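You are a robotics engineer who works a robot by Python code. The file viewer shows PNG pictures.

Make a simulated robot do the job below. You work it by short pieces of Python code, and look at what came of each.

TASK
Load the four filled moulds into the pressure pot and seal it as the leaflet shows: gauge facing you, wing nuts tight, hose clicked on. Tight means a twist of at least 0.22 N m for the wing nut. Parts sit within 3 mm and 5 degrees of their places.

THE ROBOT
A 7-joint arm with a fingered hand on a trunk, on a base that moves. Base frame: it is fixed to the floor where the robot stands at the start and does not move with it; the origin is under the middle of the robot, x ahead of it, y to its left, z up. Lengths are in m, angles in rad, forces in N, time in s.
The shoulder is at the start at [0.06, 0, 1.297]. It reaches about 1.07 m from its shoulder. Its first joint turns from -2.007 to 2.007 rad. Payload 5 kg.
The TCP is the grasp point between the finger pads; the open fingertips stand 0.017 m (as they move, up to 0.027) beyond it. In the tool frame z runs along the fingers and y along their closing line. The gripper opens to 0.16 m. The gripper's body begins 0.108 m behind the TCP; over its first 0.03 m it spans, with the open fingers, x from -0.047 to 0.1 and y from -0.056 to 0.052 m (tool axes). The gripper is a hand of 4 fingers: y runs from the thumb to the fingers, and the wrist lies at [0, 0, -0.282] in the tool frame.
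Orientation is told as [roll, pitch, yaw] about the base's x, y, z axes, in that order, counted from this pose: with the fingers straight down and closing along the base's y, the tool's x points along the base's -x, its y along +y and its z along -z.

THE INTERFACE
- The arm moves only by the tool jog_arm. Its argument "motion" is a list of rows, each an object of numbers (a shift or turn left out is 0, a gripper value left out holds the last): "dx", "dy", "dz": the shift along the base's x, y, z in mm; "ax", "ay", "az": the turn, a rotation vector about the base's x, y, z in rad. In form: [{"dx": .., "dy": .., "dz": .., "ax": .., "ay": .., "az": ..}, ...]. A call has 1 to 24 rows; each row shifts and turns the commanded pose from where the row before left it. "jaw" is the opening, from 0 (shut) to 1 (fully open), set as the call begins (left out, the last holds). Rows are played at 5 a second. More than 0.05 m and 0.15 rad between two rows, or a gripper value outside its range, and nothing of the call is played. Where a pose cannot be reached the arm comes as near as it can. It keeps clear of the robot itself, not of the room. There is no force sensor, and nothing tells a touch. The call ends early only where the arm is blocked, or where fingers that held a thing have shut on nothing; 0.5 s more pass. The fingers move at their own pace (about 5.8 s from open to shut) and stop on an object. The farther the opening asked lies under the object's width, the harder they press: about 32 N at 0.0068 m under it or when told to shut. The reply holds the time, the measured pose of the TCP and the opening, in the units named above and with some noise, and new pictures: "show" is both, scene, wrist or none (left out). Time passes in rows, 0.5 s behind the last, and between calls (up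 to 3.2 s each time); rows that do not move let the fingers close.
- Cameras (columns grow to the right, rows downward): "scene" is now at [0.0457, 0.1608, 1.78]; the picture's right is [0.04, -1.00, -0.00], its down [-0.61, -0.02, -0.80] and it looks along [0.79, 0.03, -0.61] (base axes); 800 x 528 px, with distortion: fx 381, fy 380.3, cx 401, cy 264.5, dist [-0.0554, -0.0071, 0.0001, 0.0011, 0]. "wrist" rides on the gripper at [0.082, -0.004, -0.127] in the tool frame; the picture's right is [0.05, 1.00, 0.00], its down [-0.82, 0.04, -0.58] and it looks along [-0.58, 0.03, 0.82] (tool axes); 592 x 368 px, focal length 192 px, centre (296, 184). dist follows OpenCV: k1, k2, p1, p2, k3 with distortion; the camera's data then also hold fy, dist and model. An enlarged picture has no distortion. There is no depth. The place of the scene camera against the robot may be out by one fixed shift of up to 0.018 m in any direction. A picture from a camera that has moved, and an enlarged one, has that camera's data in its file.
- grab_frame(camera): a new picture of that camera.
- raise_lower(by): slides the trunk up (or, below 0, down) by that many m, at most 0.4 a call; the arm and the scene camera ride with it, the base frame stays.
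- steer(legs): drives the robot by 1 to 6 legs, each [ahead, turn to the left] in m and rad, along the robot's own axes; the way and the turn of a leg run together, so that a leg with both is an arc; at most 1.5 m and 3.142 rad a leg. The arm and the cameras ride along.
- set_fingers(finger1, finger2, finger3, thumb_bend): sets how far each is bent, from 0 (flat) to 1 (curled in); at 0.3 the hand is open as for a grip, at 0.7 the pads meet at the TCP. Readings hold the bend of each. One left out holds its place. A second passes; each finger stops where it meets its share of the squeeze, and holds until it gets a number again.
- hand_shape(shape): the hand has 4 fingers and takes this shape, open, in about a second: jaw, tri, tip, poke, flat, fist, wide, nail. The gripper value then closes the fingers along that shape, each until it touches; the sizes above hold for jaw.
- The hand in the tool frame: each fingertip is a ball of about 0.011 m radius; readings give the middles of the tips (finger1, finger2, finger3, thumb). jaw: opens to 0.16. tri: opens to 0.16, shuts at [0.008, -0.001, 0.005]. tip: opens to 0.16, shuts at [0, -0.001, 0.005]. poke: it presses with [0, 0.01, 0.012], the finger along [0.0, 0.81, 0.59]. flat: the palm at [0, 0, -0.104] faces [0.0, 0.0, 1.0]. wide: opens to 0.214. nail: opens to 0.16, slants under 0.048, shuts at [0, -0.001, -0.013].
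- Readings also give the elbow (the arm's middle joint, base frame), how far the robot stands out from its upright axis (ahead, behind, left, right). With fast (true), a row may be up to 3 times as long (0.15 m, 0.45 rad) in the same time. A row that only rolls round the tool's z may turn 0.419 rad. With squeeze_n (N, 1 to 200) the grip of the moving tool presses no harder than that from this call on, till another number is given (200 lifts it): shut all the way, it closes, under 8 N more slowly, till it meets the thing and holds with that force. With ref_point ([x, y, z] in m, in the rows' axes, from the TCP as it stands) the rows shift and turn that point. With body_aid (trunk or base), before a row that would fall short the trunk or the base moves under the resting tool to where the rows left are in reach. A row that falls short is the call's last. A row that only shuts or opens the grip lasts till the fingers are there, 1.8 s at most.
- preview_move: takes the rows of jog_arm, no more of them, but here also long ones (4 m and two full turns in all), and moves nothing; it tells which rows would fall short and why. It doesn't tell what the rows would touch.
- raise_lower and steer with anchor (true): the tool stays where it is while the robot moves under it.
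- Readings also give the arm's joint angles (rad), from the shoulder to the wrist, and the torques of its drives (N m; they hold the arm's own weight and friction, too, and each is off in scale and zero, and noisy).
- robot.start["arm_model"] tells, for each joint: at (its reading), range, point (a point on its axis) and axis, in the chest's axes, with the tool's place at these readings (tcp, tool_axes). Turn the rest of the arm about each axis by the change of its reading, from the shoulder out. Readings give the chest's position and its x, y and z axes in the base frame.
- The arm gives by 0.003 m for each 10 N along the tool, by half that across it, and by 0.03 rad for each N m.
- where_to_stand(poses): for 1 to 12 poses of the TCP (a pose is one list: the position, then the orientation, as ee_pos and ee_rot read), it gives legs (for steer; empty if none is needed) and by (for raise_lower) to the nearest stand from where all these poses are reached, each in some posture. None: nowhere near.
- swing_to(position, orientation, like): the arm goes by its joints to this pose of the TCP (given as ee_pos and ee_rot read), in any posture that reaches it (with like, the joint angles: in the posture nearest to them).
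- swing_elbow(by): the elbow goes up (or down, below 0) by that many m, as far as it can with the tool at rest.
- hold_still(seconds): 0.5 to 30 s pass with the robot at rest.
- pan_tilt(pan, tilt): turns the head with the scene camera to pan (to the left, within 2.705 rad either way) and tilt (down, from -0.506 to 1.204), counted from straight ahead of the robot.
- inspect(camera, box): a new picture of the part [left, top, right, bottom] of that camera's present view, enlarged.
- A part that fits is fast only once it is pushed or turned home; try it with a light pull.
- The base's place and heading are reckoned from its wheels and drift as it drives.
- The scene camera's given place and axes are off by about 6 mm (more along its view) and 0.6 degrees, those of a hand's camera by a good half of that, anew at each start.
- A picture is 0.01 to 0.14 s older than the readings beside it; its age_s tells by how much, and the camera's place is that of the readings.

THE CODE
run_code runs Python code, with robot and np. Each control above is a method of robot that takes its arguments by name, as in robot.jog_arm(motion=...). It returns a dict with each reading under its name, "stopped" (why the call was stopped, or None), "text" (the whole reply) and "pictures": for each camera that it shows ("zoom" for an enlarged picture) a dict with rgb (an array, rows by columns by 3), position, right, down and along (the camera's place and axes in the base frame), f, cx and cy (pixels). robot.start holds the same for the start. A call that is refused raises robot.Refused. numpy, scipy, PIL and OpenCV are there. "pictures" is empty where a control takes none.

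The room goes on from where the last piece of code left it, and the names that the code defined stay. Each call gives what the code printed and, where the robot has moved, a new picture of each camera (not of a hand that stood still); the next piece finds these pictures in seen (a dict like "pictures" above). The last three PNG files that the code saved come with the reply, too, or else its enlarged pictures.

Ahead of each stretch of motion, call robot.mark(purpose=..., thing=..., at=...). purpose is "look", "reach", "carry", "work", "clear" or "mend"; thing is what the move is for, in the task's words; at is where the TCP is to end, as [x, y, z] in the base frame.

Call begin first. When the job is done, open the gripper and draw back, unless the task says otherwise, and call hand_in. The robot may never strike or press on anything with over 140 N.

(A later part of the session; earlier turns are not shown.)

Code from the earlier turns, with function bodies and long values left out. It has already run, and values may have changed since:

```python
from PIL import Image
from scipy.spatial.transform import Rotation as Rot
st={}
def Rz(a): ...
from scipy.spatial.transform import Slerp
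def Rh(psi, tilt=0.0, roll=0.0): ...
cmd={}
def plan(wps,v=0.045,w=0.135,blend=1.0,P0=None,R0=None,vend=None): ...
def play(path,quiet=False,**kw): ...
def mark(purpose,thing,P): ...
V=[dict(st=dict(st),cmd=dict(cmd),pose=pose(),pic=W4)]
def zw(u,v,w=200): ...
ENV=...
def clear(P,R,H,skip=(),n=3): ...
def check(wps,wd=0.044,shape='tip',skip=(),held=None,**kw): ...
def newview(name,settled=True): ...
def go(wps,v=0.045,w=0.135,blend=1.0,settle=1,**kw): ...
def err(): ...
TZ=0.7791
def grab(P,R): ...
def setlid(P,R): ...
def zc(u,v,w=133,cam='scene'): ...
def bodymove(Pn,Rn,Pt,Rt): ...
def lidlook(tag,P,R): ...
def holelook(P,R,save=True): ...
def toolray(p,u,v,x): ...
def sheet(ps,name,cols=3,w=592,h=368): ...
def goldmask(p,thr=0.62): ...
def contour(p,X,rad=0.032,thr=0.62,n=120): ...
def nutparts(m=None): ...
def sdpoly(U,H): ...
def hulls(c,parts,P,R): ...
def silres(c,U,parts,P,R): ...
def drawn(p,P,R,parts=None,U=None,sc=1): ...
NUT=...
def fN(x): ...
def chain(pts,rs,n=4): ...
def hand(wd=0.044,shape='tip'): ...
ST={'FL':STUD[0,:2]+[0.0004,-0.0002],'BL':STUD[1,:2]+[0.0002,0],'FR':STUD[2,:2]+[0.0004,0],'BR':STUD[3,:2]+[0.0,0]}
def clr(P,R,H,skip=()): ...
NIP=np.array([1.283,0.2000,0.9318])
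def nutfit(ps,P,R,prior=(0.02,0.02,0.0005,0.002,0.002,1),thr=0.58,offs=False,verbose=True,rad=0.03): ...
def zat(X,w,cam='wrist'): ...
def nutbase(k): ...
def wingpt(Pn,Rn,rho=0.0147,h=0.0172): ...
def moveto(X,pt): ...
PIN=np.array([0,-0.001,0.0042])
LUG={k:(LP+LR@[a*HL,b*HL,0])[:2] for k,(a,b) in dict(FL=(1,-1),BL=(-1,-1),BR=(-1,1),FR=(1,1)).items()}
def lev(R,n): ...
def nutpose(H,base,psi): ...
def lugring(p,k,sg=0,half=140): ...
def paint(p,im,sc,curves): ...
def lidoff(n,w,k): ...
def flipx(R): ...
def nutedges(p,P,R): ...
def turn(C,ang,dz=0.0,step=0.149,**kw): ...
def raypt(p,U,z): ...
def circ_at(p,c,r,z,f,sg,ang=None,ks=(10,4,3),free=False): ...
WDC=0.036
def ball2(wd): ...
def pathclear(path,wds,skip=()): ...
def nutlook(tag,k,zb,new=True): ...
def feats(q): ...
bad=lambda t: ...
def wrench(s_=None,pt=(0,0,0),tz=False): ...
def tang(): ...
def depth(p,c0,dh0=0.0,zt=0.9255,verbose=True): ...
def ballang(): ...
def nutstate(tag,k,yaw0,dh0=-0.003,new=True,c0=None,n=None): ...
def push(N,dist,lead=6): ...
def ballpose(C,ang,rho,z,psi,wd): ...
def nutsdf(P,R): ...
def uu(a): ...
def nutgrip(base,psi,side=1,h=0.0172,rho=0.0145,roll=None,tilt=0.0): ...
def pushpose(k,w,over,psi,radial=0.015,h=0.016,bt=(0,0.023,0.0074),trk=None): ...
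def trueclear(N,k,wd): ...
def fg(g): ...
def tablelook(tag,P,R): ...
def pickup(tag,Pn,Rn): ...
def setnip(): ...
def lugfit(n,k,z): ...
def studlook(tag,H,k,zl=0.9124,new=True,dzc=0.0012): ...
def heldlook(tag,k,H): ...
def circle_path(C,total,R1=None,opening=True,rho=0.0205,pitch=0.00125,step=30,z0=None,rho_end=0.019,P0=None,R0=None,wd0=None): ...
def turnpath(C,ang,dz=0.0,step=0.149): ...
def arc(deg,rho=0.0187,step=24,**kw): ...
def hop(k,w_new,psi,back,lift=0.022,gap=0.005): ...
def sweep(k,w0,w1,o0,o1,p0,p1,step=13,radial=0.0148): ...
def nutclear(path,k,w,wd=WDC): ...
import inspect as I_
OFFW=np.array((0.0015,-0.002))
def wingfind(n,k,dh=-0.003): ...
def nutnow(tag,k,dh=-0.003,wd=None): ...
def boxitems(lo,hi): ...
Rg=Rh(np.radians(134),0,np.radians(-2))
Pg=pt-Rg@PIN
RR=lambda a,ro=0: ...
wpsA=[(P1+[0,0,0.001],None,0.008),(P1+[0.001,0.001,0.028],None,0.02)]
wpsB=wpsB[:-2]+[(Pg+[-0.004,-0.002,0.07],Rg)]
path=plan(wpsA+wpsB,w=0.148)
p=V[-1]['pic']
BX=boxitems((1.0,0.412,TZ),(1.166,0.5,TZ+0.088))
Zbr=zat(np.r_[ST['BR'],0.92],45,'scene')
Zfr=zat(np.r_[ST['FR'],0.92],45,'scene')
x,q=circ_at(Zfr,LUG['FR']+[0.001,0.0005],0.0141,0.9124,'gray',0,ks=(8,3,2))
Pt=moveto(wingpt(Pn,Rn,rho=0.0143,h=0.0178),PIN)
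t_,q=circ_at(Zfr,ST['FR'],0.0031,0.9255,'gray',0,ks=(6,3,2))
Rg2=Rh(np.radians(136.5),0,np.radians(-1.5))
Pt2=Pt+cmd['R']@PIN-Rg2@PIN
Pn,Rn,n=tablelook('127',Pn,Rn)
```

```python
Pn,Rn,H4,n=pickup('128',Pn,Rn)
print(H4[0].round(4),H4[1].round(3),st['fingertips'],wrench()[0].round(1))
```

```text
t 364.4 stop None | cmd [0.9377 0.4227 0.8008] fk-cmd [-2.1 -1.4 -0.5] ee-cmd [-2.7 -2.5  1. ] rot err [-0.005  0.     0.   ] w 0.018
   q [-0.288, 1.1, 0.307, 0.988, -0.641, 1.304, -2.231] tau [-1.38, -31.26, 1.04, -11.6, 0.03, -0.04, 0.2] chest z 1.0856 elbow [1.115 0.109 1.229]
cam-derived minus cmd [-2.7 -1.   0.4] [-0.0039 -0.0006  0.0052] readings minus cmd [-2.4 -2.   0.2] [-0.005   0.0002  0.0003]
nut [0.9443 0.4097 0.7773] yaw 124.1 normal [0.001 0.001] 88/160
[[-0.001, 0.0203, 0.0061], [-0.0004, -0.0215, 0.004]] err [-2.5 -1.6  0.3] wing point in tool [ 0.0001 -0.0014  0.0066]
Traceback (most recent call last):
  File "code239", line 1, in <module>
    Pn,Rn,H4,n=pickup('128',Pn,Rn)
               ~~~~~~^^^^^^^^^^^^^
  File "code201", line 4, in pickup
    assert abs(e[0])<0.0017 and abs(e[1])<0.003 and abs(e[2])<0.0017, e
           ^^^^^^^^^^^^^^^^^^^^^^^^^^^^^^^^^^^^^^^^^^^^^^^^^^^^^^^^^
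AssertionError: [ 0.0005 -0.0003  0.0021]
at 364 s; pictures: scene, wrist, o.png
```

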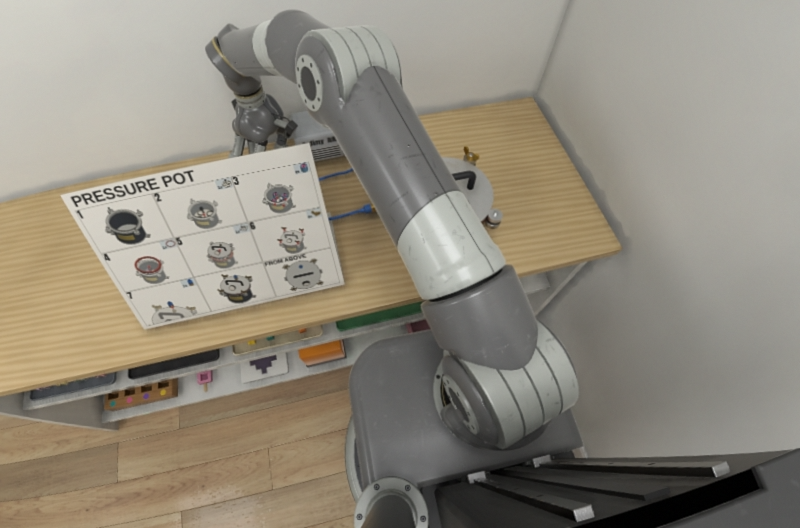

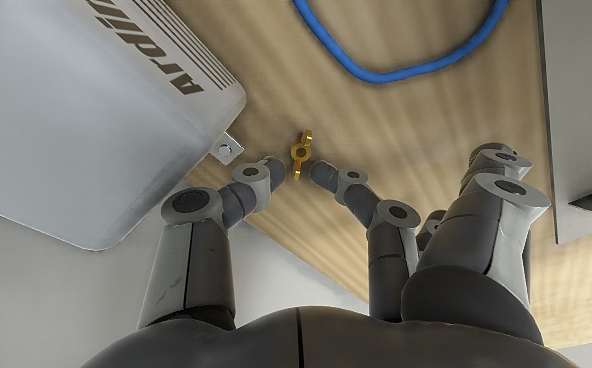

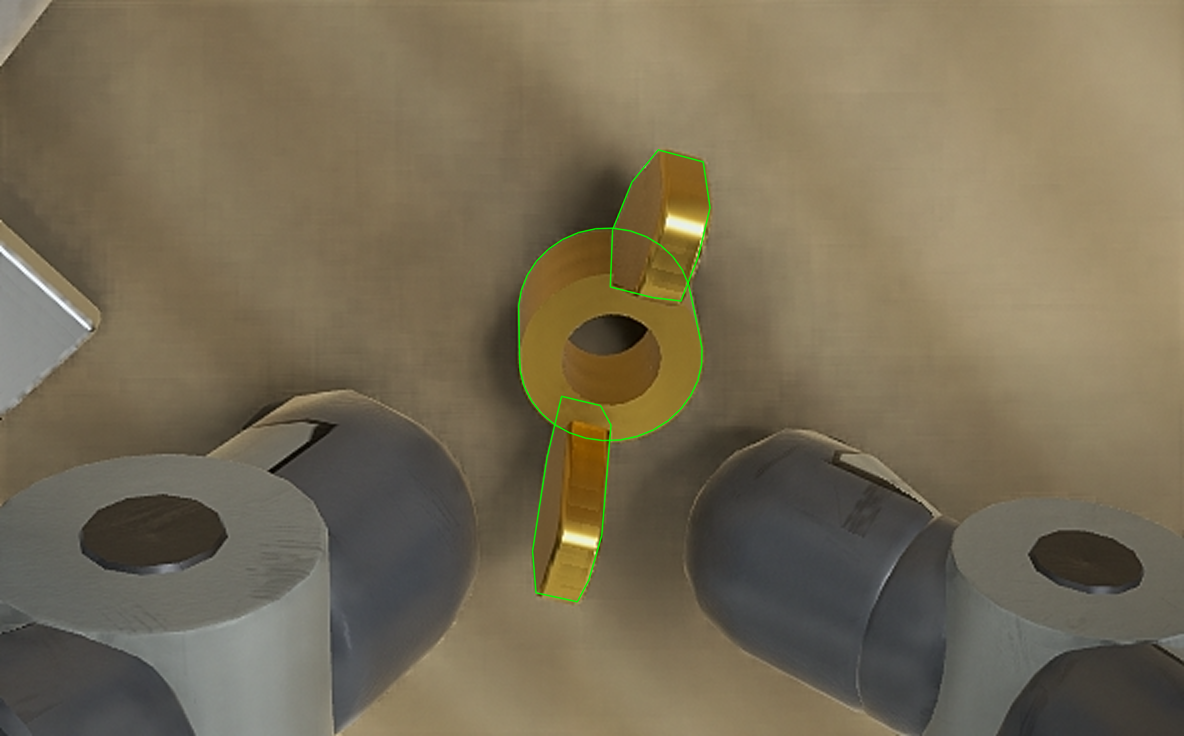

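```python
Pd=cmd['P']+[0,0,-0.0018]
play([(Pd,cmd['R'])]*5,jaw=0,squeeze_n=10); newview('128g'); n=zw(296,150,130)
Pn,Rn=nutfit([n],Pn,Rz(np.radians(133)),prior=(0.02,0.02,0.0007,0.05,0.05,1),thr=0.55); Rn=flipx(Rn)
Image.fromarray(drawn(n,Pn,Rn,sc=2)).save('o.png'); H4=grab(Pn,Rn)
print(H4[0].round(4),H4[1].round(3),st['fingertips'],wrench()[0].round(1))
```

```text
t 365.9 stop None | cmd [0.9377 0.4227 0.799 ] fk-cmd [-2.1 -1.5  0.2] ee-cmd [-1.8 -0.9  1. ] rot err [-0.004  0.     0.001] w 0.0019
   q [-0.288, 1.1, 0.307, 0.991, -0.641, 1.299, -2.229] tau [-1.45, -30.65, 1.35, -12.51, -0.06, 0.09, 0.04] chest z 1.0856 elbow [1.115 0.109 1.229]
cam-derived minus cmd [-2.7 -1.5  0.1] [-0.0055 -0.0004  0.0037] readings minus cmd [-1.9 -1.2  0.6] [-0.0042  0.      0.0009]
nut [0.9452 0.4119 0.7778] yaw 133.7 normal [ 0.001 -0.047] 100/160
[ 0.0136 -0.0004  0.0217] [[ 0.998  0.052  0.036]
 [ 0.05  -0.997  0.063]
 [ 0.039 -0.061 -0.997]] [[0.0302, 0.1155, -0.0077], [-0.0006, 0.0093, 0.0063], [-0.0301, 0.1117, -0.0038], [0.0002, -0.0127, 0.0039]] [-0.1  0.   0.3]
at 366 s; pictures: scene, wrist, o.png
```

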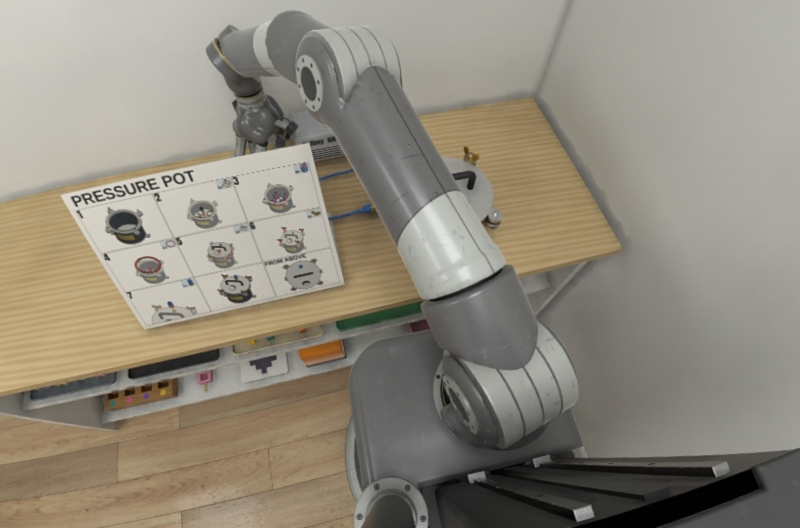

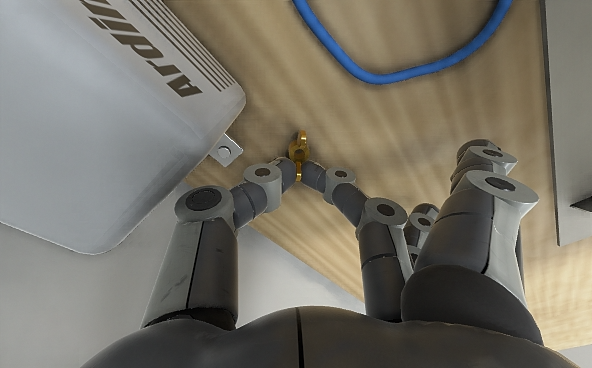

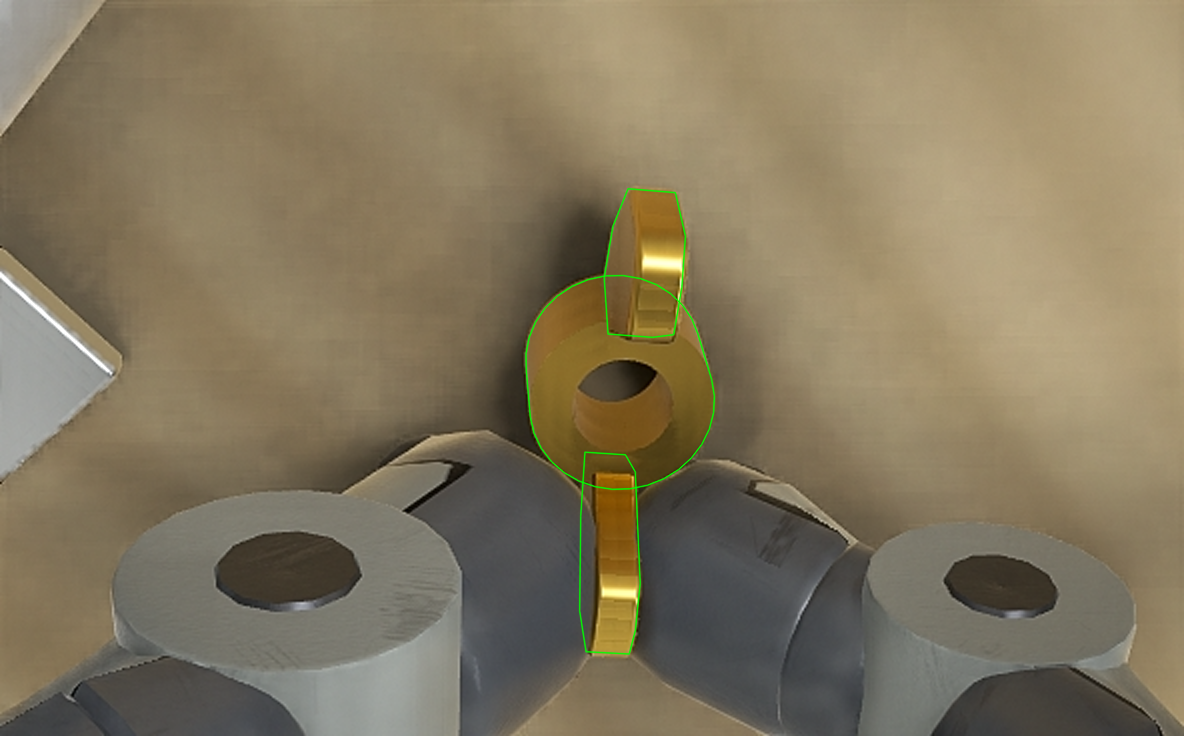

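```python
ENV.pop('nutC',None)
Pt,Rt=nutpose(H4,np.r_[ST['FR']+[0.0015,0.0012],0.9255+0.0085],np.radians(163))
Rm=Slerp([0,1],Rot.from_matrix([cmd['R'],Rt]))
P0=cmd['P'].copy()
wps=[(P0+[0,0,0.016],None,0.008),(P0+[-0.002,-0.006,0.085],None,0.035),(np.array([0.99,0.39,0.955]),None,0.045),(np.array([1.17,0.35,1.0]),Rm(0.2).as_matrix(),0.047),(np.array([1.31,0.17,1.02]),Rm(0.7).as_matrix(),0.047),(Pt+[0.0,0.004,0.04],Rt,0.04),(Pt,Rt,0.016)]
check(wps,0.0,'droop')
print(robot.start['arm_model'])
```

```text
23 rows; clearance [(4, 'table', 'th', 0), (10, 'compressor', 'th', 0), (16, 'stFR', 'f2', 22), (25, 'lid', 'th', 22), (25, 'support', 'f1', 7), (27, 'wallB', 'palm', 0)]
   q end [ 0.61  0.01  0.3   2.3  -0.33  1.04 -3.45  0.  ] min [-0.29 -0.03  0.3   1.   -0.65  1.04 -3.49  0.  ] max [ 0.61  1.09  0.32  2.3  -0.33  1.44 -2.23  0.  ]
23 rows: every row is in reach
{'at': [0.97791, 0.57962, 0.207, 2.05198, -0.38188, 0.61558, -2.33857], 'range': [[-1.95477, 1.95477], [-0.31416, 2.70526], [-2.56563, 2.56563], [0.03491, 2.56563], [-2.86234, 2.86234], [-2.86234, 2.86234], [-3.00197, 3.00197]], 'point': [[0.06, 0.0001, -0.0999], [0.0599, 0.0001, 0.0001], [0.0955, -0.0526, 0.0972], [0.2031, -0.1979, 0.3026], [0.2776, -0.2607, 0.2136], [0.3885, -0.3382, -0.0169], [0.3885, -0.3382, -0.0869]], 'axis': [[0.0, -0.0001, -1.0], [0.8294, 0.5587, 0.0], [0.3059, -0.4542, 0.8367], [0.7156, 0.6894, 0.1125], [0.4151, -0.2901, -0.8623], [0.6014, 0.623, -0.5002], [0.0001, -0.0001, -1.0]], 'slides': [False, False, False, False, False, False, False], 'tcp': [0.3885, -0.3383, -0.2986], 'tool_axes': [[-1.0, -0.0001, -0.0001], [-0.0001, 1.0, -0.0001], [0.0001, -0.0001, -1.0]]}
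at 366 s; pictures: scene, wrist
```

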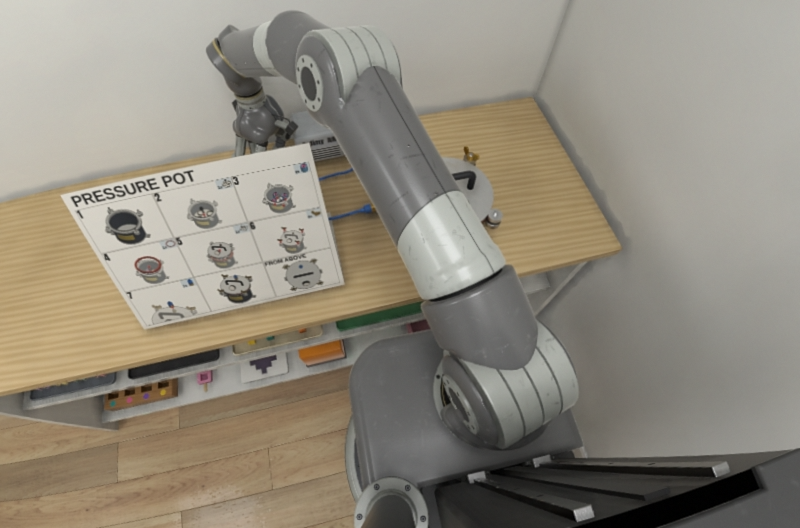

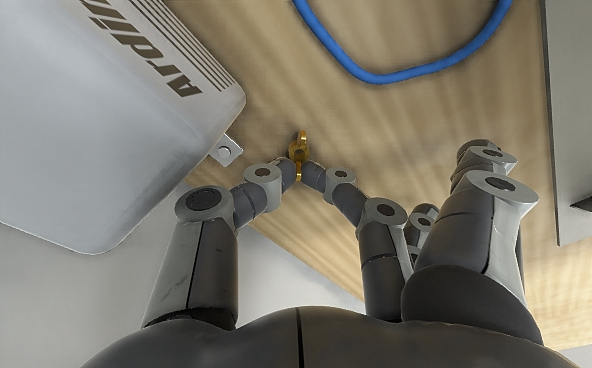

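```python
for ps in range(0,-75,-10):
    Pe,Re=nutpose(H4,np.r_[ST['FR'],0.9175],np.radians(ps)); print(ps,clear(Pe,Re,hand(0,'droop'),('stFR','gasket','pot'),3),end=' | ')
    path,wds,th0=circle_path(ST['FR'],500,R1=Rh(np.radians(ps),0,0),P0=Pe,R0=Re,z0=0.931); pathclear(path,wds,skip=('stFR','lid','gasket','pot','rackin'))
```

```text
0 [(0, 'handle', 'f1'), (9, 'lid', 'th'), (25, 'nutBR', 'f1')] | 22 rows [(-15, 'handle', 'f1', 20), (18, 'nutBR', 'f3', 13), (21, 'gauge', 'f1', 9), (29, 'nipple', 'f1', 12), (32, 'stBR', 'f1', 0)]
-10 [(9, 'lid', 'th'), (13, 'handle', 'f1'), (16, 'nutBR', 'f1')] | 22 rows [(-14, 'handle', 'f1', 10), (15, 'nutBR', 'f1', 15), (24, 'gauge', 'f2', 11), (26, 'stBR', 'f1', 14), (39, 'nipple', 'f1', 12)]
-20 [(9, 'lid', 'th'), (21, 'nutBR', 'f1'), (23, 'gasket', 'f1')] | 22 rows [(-7, 'handle', 'f1', 10), (10, 'nutBR', 'f1', 14), (24, 'stBR', 'f1', 13), (26, 'gauge', 'f2', 11), (52, 'nipple', 'f1', 11)]
-30 [(9, 'lid', 'th'), (27, 'gasket', 'f1'), (33, 'pot', 'f1')] | 22 rows [(2, 'handle', 'f1', 10), (13, 'nutBR', 'f1', 13), (27, 'gauge', 'f2', 10), (29, 'stBR', 'f1', 12), (67, 'nipple', 'f1', 11)]
-40 [(9, 'lid', 'th'), (35, 'gasket', 'f1'), (40, 'pot', 'f1')] | 22 rows [(14, 'handle', 'f1', 10), (19, 'gauge', 'th', 12), (22, 'nutBR', 'f1', 12), (38, 'stBR', 'f1', 12), (78, 'nutFL', 'th', 11)]
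-50 [(9, 'lid', 'th'), (44, 'gauge', 'th'), (45, 'gasket', 'f1')] | 22 rows [(10, 'gauge', 'th', 12), (25, 'handle', 'f1', 10), (36, 'nutBR', 'f1', 11), (52, 'stBR', 'f1', 11), (67, 'nutFL', 'th', 11)]
-60 [(9, 'lid', 'th'), (39, 'gauge', 'th'), (55, 'gasket', 'f1')] | 22 rows [(1, 'gauge', 'th', 11), (35, 'handle', 'f1', 10), (52, 'nutBR', 'f1', 11), (56, 'nutFL', 'th', 10), (62, 'stFL', 'th', 10), (72, 'stBR', 'f1', 12)]
-70 [(9, 'lid', 'th'), (33, 'gauge', 'th'), (65, 'gasket', 'f1')] | 22 rows [(-10, 'gauge', 'th', 11), (41, 'handle', 'f2', 11), (48, 'nutFL', 'th', 10), (55, 'stFL', 'th', 9), (67, 'nutBR', 'f1', 11)]
at 366 s; pictures: none, as the robot has not moved
```

```python
Pt,Rt=nutpose(H4,np.r_[ST['FR']+[0.0008,0.0012],0.9255+0.0085],np.radians(-12))
Rm=Slerp([0,1],Rot.from_matrix([cmd['R'],Rt]))
wps=[(P0+[0,0,0.016],None,0.008),(P0+[-0.002,-0.004,0.085],None,0.035),(np.array([0.98,0.40,0.955]),Rm(0.09).as_matrix(),0.045),(np.array([1.16,0.335,1.005]),Rm(0.38).as_matrix(),0.047),(np.array([1.30,0.16,1.02]),Rm(0.72).as_matrix(),0.047),(Pt+[0.0,0.004,0.04],Rm(0.97).as_matrix(),0.04),(Pt,Rt,0.016)]
check(wps,0.0,'droop',w=0.146)
```

```text
27 rows; clearance [(4, 'table', 'th', 0), (10, 'compressor', 'th', 0), (15, 'stFR', 'th', 26), (19, 'handle', 'f1', 26), (25, 'lid', 'th', 26), (27, 'wallB', 'palm', 0)]
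   q end [ 0.71 -0.06  0.23  2.38 -0.14  0.91 -0.62  0.  ] min [-0.29 -0.11  0.23  1.   -0.65  0.91 -2.26  0.  ] max [ 0.71  1.09  0.31  2.38 -0.14  1.45 -0.62  0.  ]
27 rows: every row is in reach
at 366 s; pictures: scene, wrist
```

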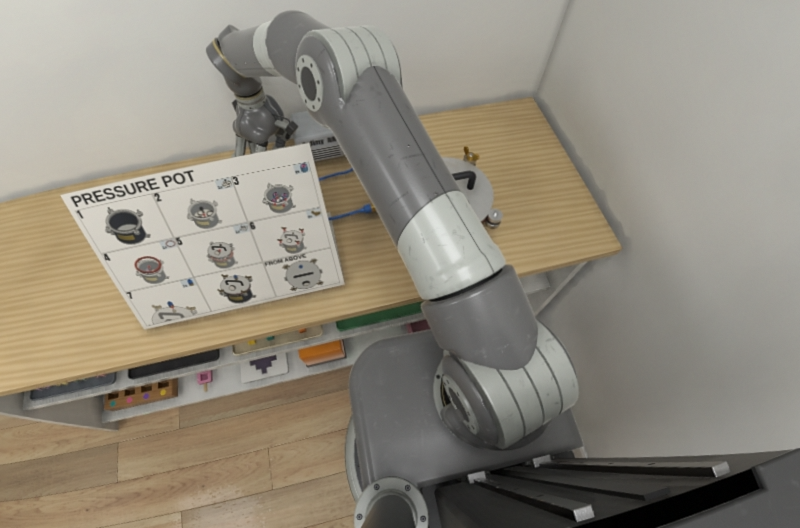

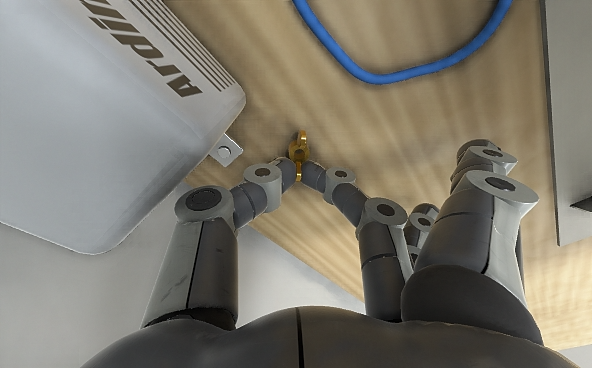

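```python
mark('carry','wing nut',Pt+[0,0,-0.0165]); go(wps,w=0.146)
Pc,Rc,n,s=studlook('129',H4,'FR')
```

```text
t 372.0 stop None | cmd [1.3727 0.0659 0.9552] fk-cmd [-1.6 -1.8  0.2] ee-cmd [-0.7 -0.7 -0.1] rot err [-0.002  0.    -0.002] w 0.0023
   q [0.305, -0.063, -0.161, 2.384, -0.178, 0.902, -0.576] tau [-1.69, -8.51, -1.82, -10.86, -0.01, -0.09, 0.14] chest z 1.0876 elbow [ 1.225 -0.23   1.473]
cam-derived minus cmd [-0.5 -1.7 -0.1] [-0.0036 -0.0009  0.0005] readings minus cmd [-1.1 -1.2  0. ] [-0.0022  0.0003 -0.0024]
lug 47 60/60 r 0.014
carried [1.3579 0.0684 0.934 ] [-0.     0.003] off [ 0.3 -0.6  1.2] => nut-stud [-0.4  0.4  7.3] F [-0.2 -0.2  0.4]
at 372 s; pictures: scene, wrist, o.png, o2.png
```

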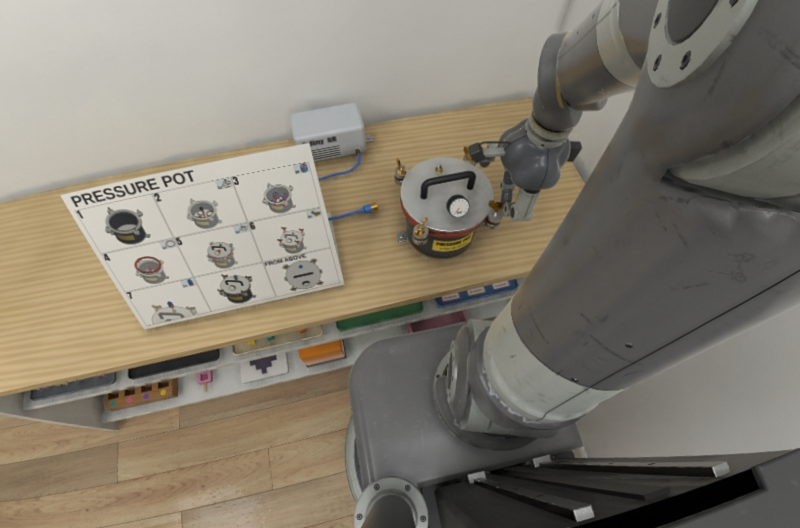

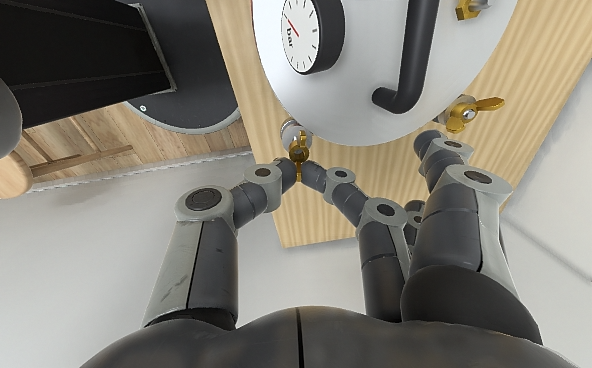

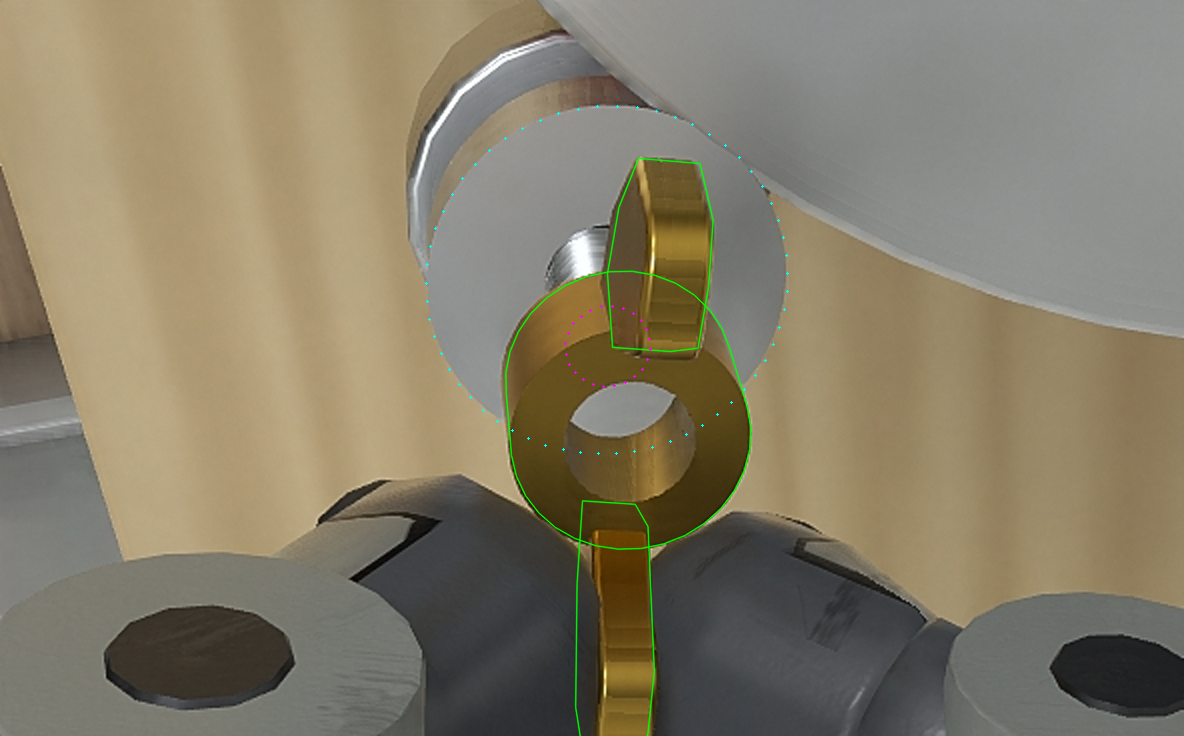

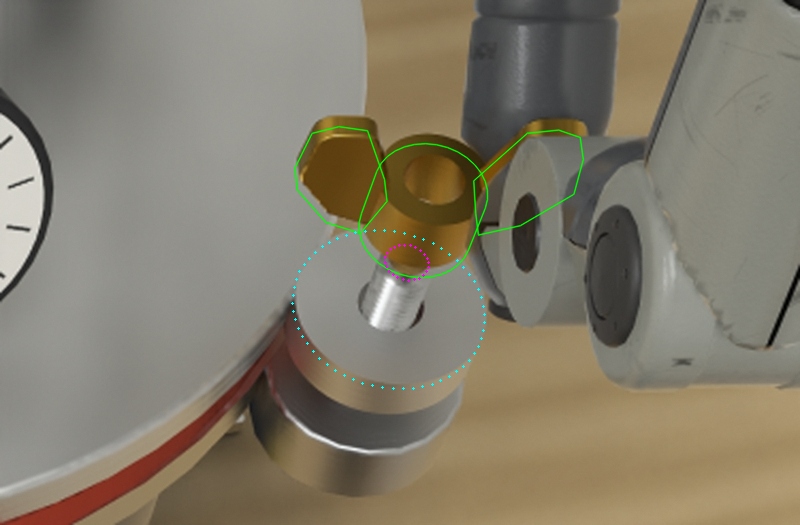

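```python
def scenenut(k,yaw):
    z_=zat(np.r_[ST[k],0.92],45,'scene'); P,R=nutfit([z_],np.r_[ST[k],0.912],Rz(np.radians(yaw)),prior=(0.002,0.002,0.0001,0.001,0.001,1),thr=0.5); return z_
Zbl=scenenut('BL',-79); Zfl2=scenenut('FL',43); Znip2=zat(NIP,45,'scene'); Znipw=zw(470,25,80)
go([(cmd['P']+[0.0002,-0.0009,-0.006],None,0.006)],settle=0)
Pc,Rc,n,s=studlook('130',H4,'FR')
e=Pc-np.r_[ST['FR'],0.9255]
if np.linalg.norm(e[:2])<0.0012:
    go([(cmd['P']+[-0.7*e[0],-0.7*e[1],-0.002],None,0.004),(cmd['P']+[-0.7*e[0],-0.7*e[1],-e[2]-0.009],None,0.004)],settle=0)
    N=heldlook('131','FR',H4)
```

```text
nut [1.2098 0.2181 0.912 ] yaw -79.7 normal [-0. -0.] 130/160
nut [1.2102 0.069  0.912 ] yaw 43.2 normal [ 0. -0.] 29/160
t 373.0 stop None | cmd [1.3729 0.065  0.9492] fk-cmd [-1.6 -0.8  1.1] ee-cmd [-1.4 -1.1  2. ] rot err [-0.001 -0.    -0.   ] w 0.0023
   q [0.305, -0.054, -0.162, 2.391, -0.169, 0.881, -0.578] tau [-1.39, -7.7, -1.46, -11.12, 0.06, -0.2, 0.12] chest z 1.0876 elbow [ 1.229 -0.227  1.473]
cam-derived minus cmd [-0.4 -3.   0.8] [-0.0018  0.0009  0.0031] readings minus cmd [-1.5 -1.   1.5] [-0.0014 -0.0004 -0.0002]
lug 59 67/67 r 0.0141
carried [1.3579 0.0672 0.9293] [0.    0.002] off [ 0.7 -0.8  1.2] => nut-stud [-0.8 -0.6  2.6] F [-0.2  0.8 -1.2]
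t 374.2 stop None | cmd [1.3735 0.0654 0.9376] fk-cmd [-1.9 -1.4  1.5] ee-cmd [-1.7 -0.7  1.5] rot err [-0.002 -0.    -0.001] w 0.0025
   q [0.305, -0.031, -0.164, 2.403, -0.15, 0.841, -0.574] tau [-1.4, -8.54, -2.19, -10.51, -0.25, 0.08, 0.08] chest z 1.0876 elbow [ 1.231 -0.218  1.476]
cam-derived minus cmd [-0.3 -1.7  0.4] [-0.0036 -0.0008  0.002 ] readings minus cmd [-1.8 -1.1  1.5] [-0.0018 -0.0003 -0.001 ]
hub 0.0081 90/90 81/81 stud 90/90 hub top over stud top 2.00 mm
nut [1.3586 0.0683 0.9173] yaw 165.2 normal [-0. -0.] 90/160
ball h 0.0173 rho 0.0164 ang 24 radial 0.0128 behind 0.0103 F [ 0.3 -1.5  0.8] twist 0.019 f2 [0.0007, 0.0107, 0.0049] stud off [ 0.6 -0.3]
at 374 s; pictures: scene, wrist, o2.png, o.png
```

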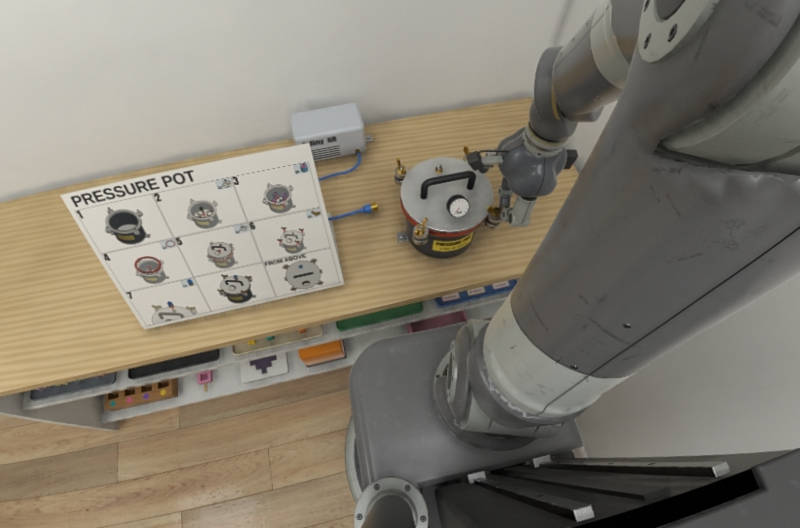

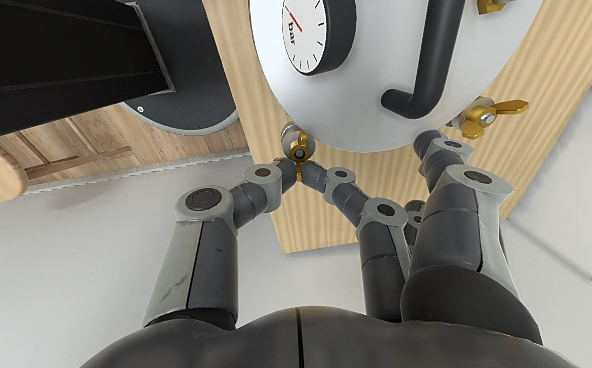

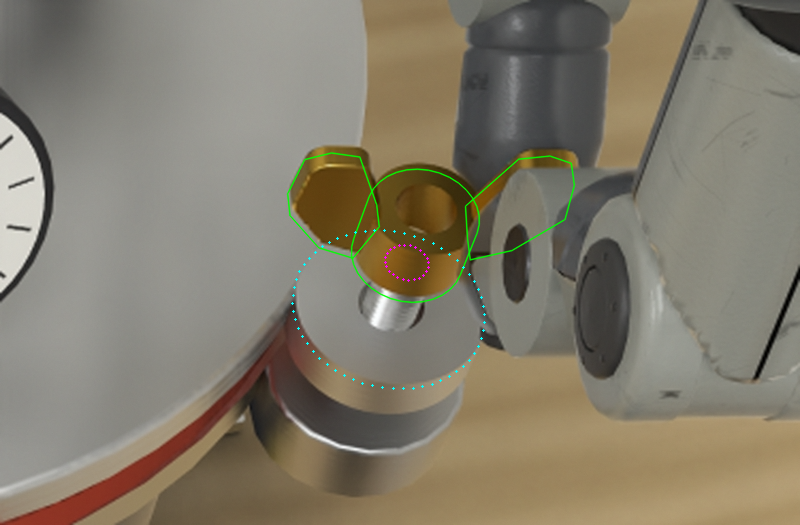

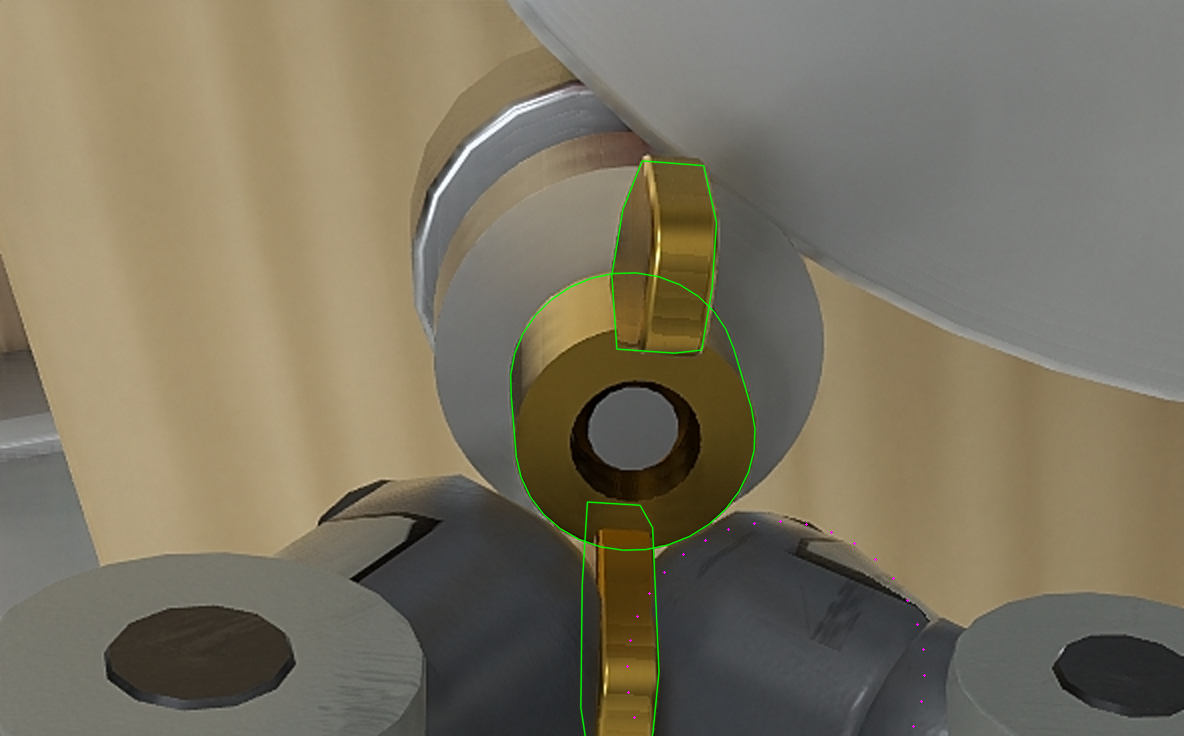

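```python
C=cmd['P']+cmd['R']@H4[0]; print(C[:2]-ST['FR'])
tp=turnpath(C,np.radians(32),dz=-0.0005)
CC=ST['FR']+[0.0016,0.0008]; OFFW=np.array([0.0006,-0.0005]); R1=Rh(np.radians(-44),0,0)
p1,wds,th0=circle_path(CC,41,R1,z0=0.9348,rho=0.0195,rho_end=0.0192,P0=tp[-1][0],R0=tp[-1][1])
mark('work','wing nut',p1[-1][0]); play(tp,quiet=True); play(p1,jaw=WDC/0.16,squeeze_n=200)
N=nutstate('132','FR',th0-41-25,0.0017); trueclear(N,'FR',WDC)
```

```text
[0.0016 0.0007]
t 376.9 stop None | cmd [1.3531 0.0352 0.9409] fk-cmd [-1.8 -1.2  1.6] ee-cmd [-2.2  0.4  1.7] rot err [ 0.005 -0.006 -0.003] w 0.0367
   q [0.302, -0.099, -0.105, 2.461, -0.258, 0.901, 0.098] tau [-1.39, -5.69, -1.57, -9.84, -0.06, 0.55, 0.05] chest z 1.0876 elbow [ 1.219 -0.243  1.475]
cam-derived minus cmd [ 0.5 -1.1  1.2] [ 0.0033 -0.0052 -0.0002] readings minus cmd [-2.  -0.4  1.7] [ 0.0051 -0.0063 -0.003 ]
hub 0.0081 90/90 80/80 stud 90/90 hub top over stud top 1.89 mm
nut [1.359  0.0677 0.917 ] yaw -79.6 normal [-0.  0.] 123/160
ball h 0.0188 rho 0.0181 ang -33 radial 0.0124 behind 0.0132 F [-1.4 -1.7 -0.8] twist 0.023 f2 [0.0003, 0.0322, 0.0068] stud off [ 1.  -0.9]
[(13, 'lid', 'f2'), (33, 'gasket', 'f2'), (38, 'pot', 'f2'), (52, 'handle', 'f1'), (53, 'gauge', 'th'), (66, 'nutBR', 'f1')]
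at 378 s; pictures: scene, wrist, o.png
```

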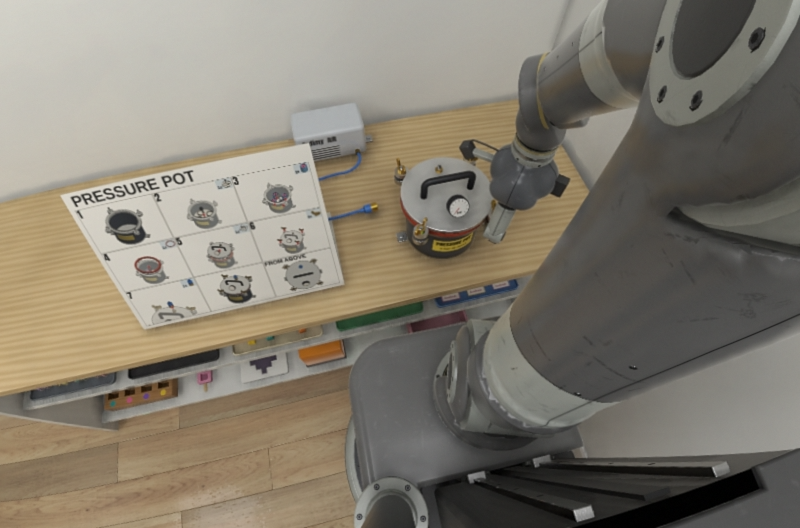

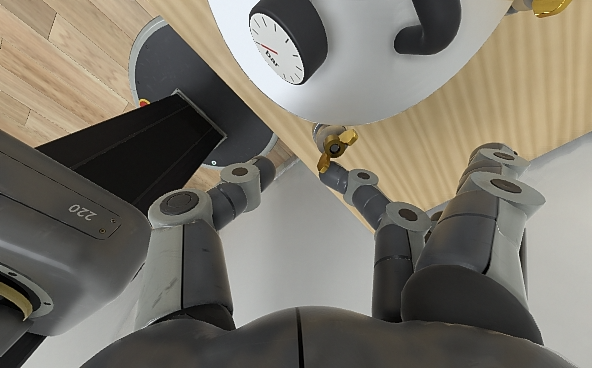

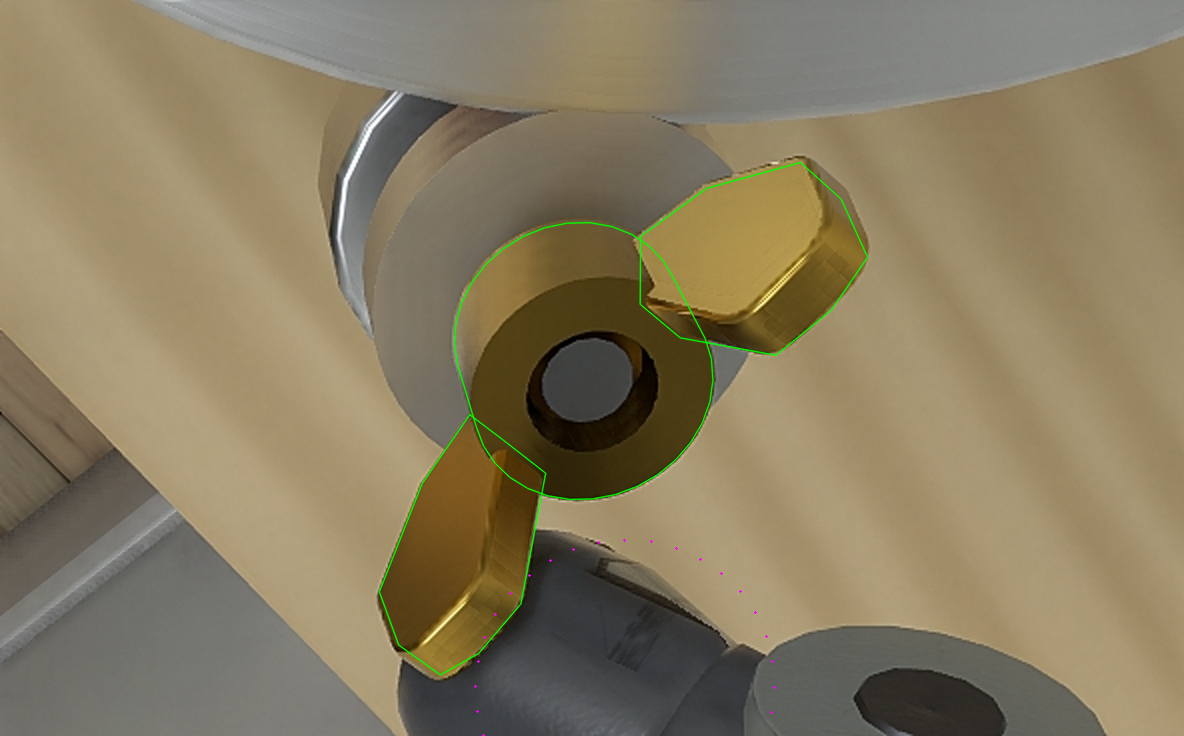

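```python
CC=ST['FR']+[0.0017,0.0]
path,wds,th0=circle_path(CC,690,opening=False,rho=0.0198,rho_end=0.0185,pitch=0.0015)
mark('work','wing nut',path[-1][0]); play(path)
N=nutstate('133','FR',th0-690-30,-0.0006)
if N[2]<-0.0002:
    hb=N[5][2]-N[3][2]; pit=float(np.clip((0.0023+hb-0.0165)/(670/360),0,0.002)); print(hb,pit)
    path,wds,th0=circle_path(CC,660,opening=False,rho=0.0195,rho_end=0.0185,pitch=pit)
    mark('work','wing nut',path[-1][0]); play(path)
    N=nutstate('134','FR',th0-660-32,-0.0028); trueclear(N,'FR',WDC)
```

```text
t 383.1 stop None | cmd [1.358  0.0435 0.938 ] fk-cmd [ 0.6 -0.8  1.5] ee-cmd [ 1.2 -1.3  0.9] rot err [ 0.004 -0.004  0.   ] w 0.0358
   q [0.316, -0.065, -0.103, 2.436, -0.246, 0.89, 0.08] tau [-1.99, -6.69, -1.52, -10.59, -0.19, 0.43, 0.08] chest z 1.0876 elbow [ 1.225 -0.227  1.476]
cam-derived minus cmd [ 2.3 -1.2  0.4] [ 0.0008 -0.0028  0.0035] readings minus cmd [ 0.9 -1.   1.2] [ 0.0037 -0.0039  0.0004]
hub 0.0082 83/83 77/77 stud 90/90 hub top over stud top -0.60 mm
nut [1.36   0.0671 0.9147] yaw -44.6 normal [-0. -0.] 88/160
ball h 0.0177 rho 0.0203 ang -8 radial 0.0163 behind 0.0120 F [-1.  -1.5  0.4] twist 0.029 f2 [0.0002, 0.0301, 0.0066] stud off [ 2.  -1.5]
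0.01774358820252253 0.001904017541653897
t 388.6 stop None | cmd [1.3532 0.0613 0.9345] fk-cmd [-1.4 -1.2  0.9] ee-cmd [-2.  -0.7 -1.3] rot err [ 0.002 -0.003  0.003] w 0.0374
   q [0.304, -0.023, -0.075, 2.405, -0.236, 0.88, 0.113] tau [-0.57, -7.77, -1.86, -10.89, -0.52, 0.02, 0.16] chest z 1.0876 elbow [ 1.23  -0.215  1.476]
cam-derived minus cmd [-1.4 -1.8 -0.3] [ 0.0012 -0.0028  0.0049] readings minus cmd [-1.7 -0.9 -0.2] [ 0.002  -0.0026  0.0032]
hub 0.0081 60/60 73/73 stud 90/90 hub top over stud top -2.80 mm
nut [1.359  0.0675 0.9125] yaw 15.2 normal [-0. -0.] 120/160
ball h 0.0146 rho 0.0227 ang 50 radial 0.0188 behind 0.0128 F [ 1.3 -1.  -0.3] twist 0.027 f2 [0.001, 0.0332, 0.0073] stud off [ 1.1 -1.1]
[(5, 'lid', 'f2'), (16, 'gasket', 'f2'), (22, 'pot', 'f2'), (32, 'gauge', 'th'), (44, 'handle', 'f1'), (45, 'nutBR', 'f1')]
at 389 s; pictures: scene, wrist, o.png
```

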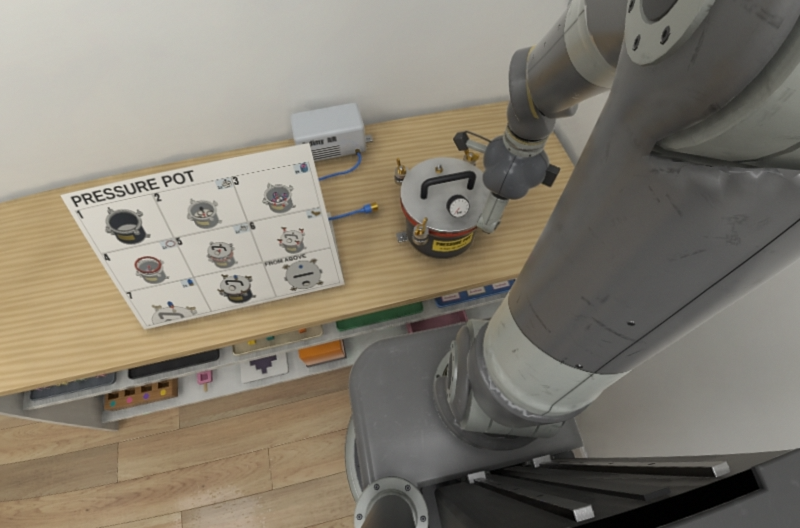

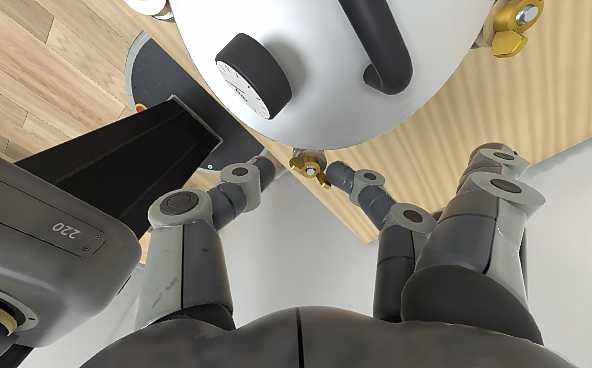

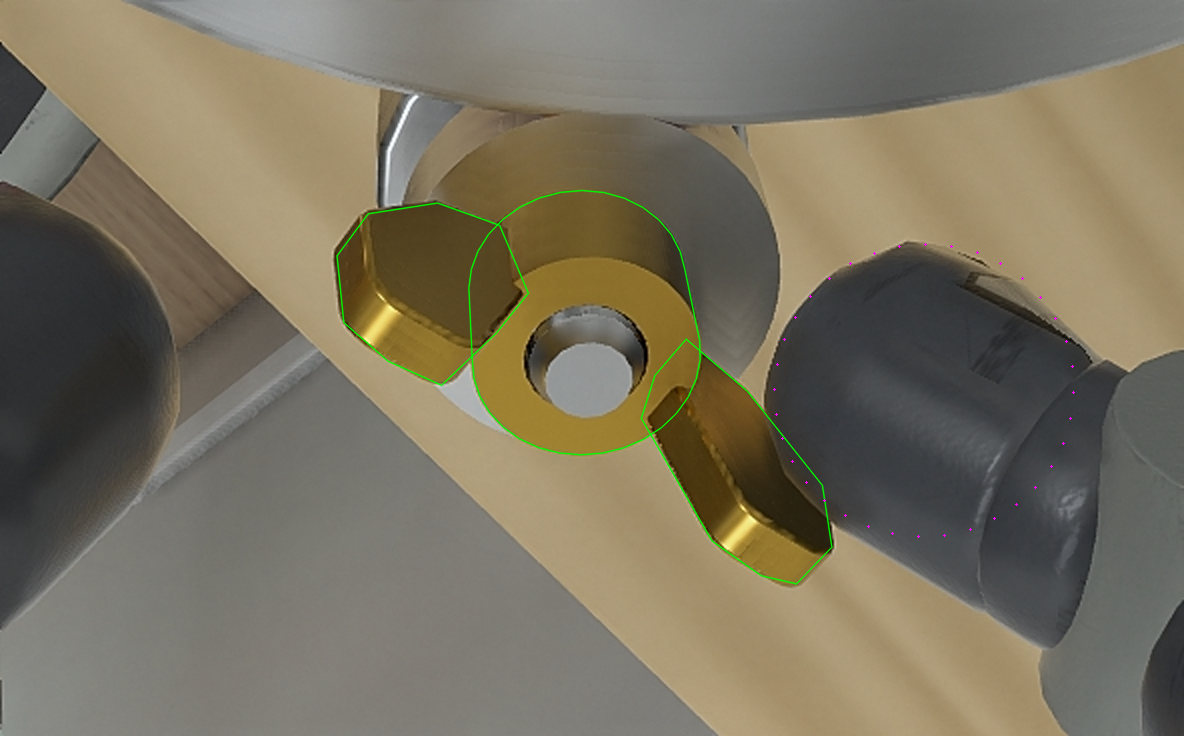

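```python
TRK=np.array((0.0018,-0.0004,-0.0008)); OFFW=np.array((0.001,-0.001))
sw=sweep('FR',15,-72,0.000,0.005,-44,-62)[1:]
pathclear(sw,[WDC]*len(sw),skip=('stFR',))
mark('work','wing nut',sw[-1][0]); play(sw)
N=nutnow('135','FR',-0.0031)
```

```text
7 rows [(5, 'lid', 'f2', 0), (20, 'gasket', 'f2', 0), (26, 'pot', 'f2', 0), (35, 'gauge', 'th', 0), (51, 'handle', 'f1', 0)]
t 390.5 stop None | cmd [1.3428 0.0418 0.9342] fk-cmd [ 0.2 -0.1  1.6] ee-cmd [ 0.3  0.5 -0.5] rot err [ 0.005 -0.008  0.   ] w 0.0375
   q [0.312, -0.077, -0.061, 2.461, -0.244, 0.873, 0.447] tau [-2.72, -6.91, -1.63, -7.94, 0.44, 1.59, 0.08] chest z 1.0876 elbow [ 1.218 -0.233  1.473]
cam-derived minus cmd [ 1.9 -1.3  1.1] [ 0.0049 -0.0092  0.0033] readings minus cmd [0.3 0.2 0.6] [ 0.0051 -0.0078  0.0001]
hub 0.0081 58/58 73/73 stud 86/86 hub top over stud top -2.99 mm
nut [1.3585 0.0667 0.9122] yaw -67.6 normal [-0.  0.] 95/160
ball h 0.0158 rho 0.0163 ang -32 radial 0.0133 behind 0.0096 F [-5.2 -4.5  2.2] twist 0.091 f2 [0.001, 0.0332, 0.0073] stud off [ 0.6 -1.9]
[(5, 'lid', 'f2'), (24, 'gasket', 'th'), (28, 'pot', 'th'), (33, 'gauge', 'th'), (66, 'handle', 'f1'), (87, 'nutFL', 'th')]
at 390 s; pictures: scene, wrist, o.png
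```

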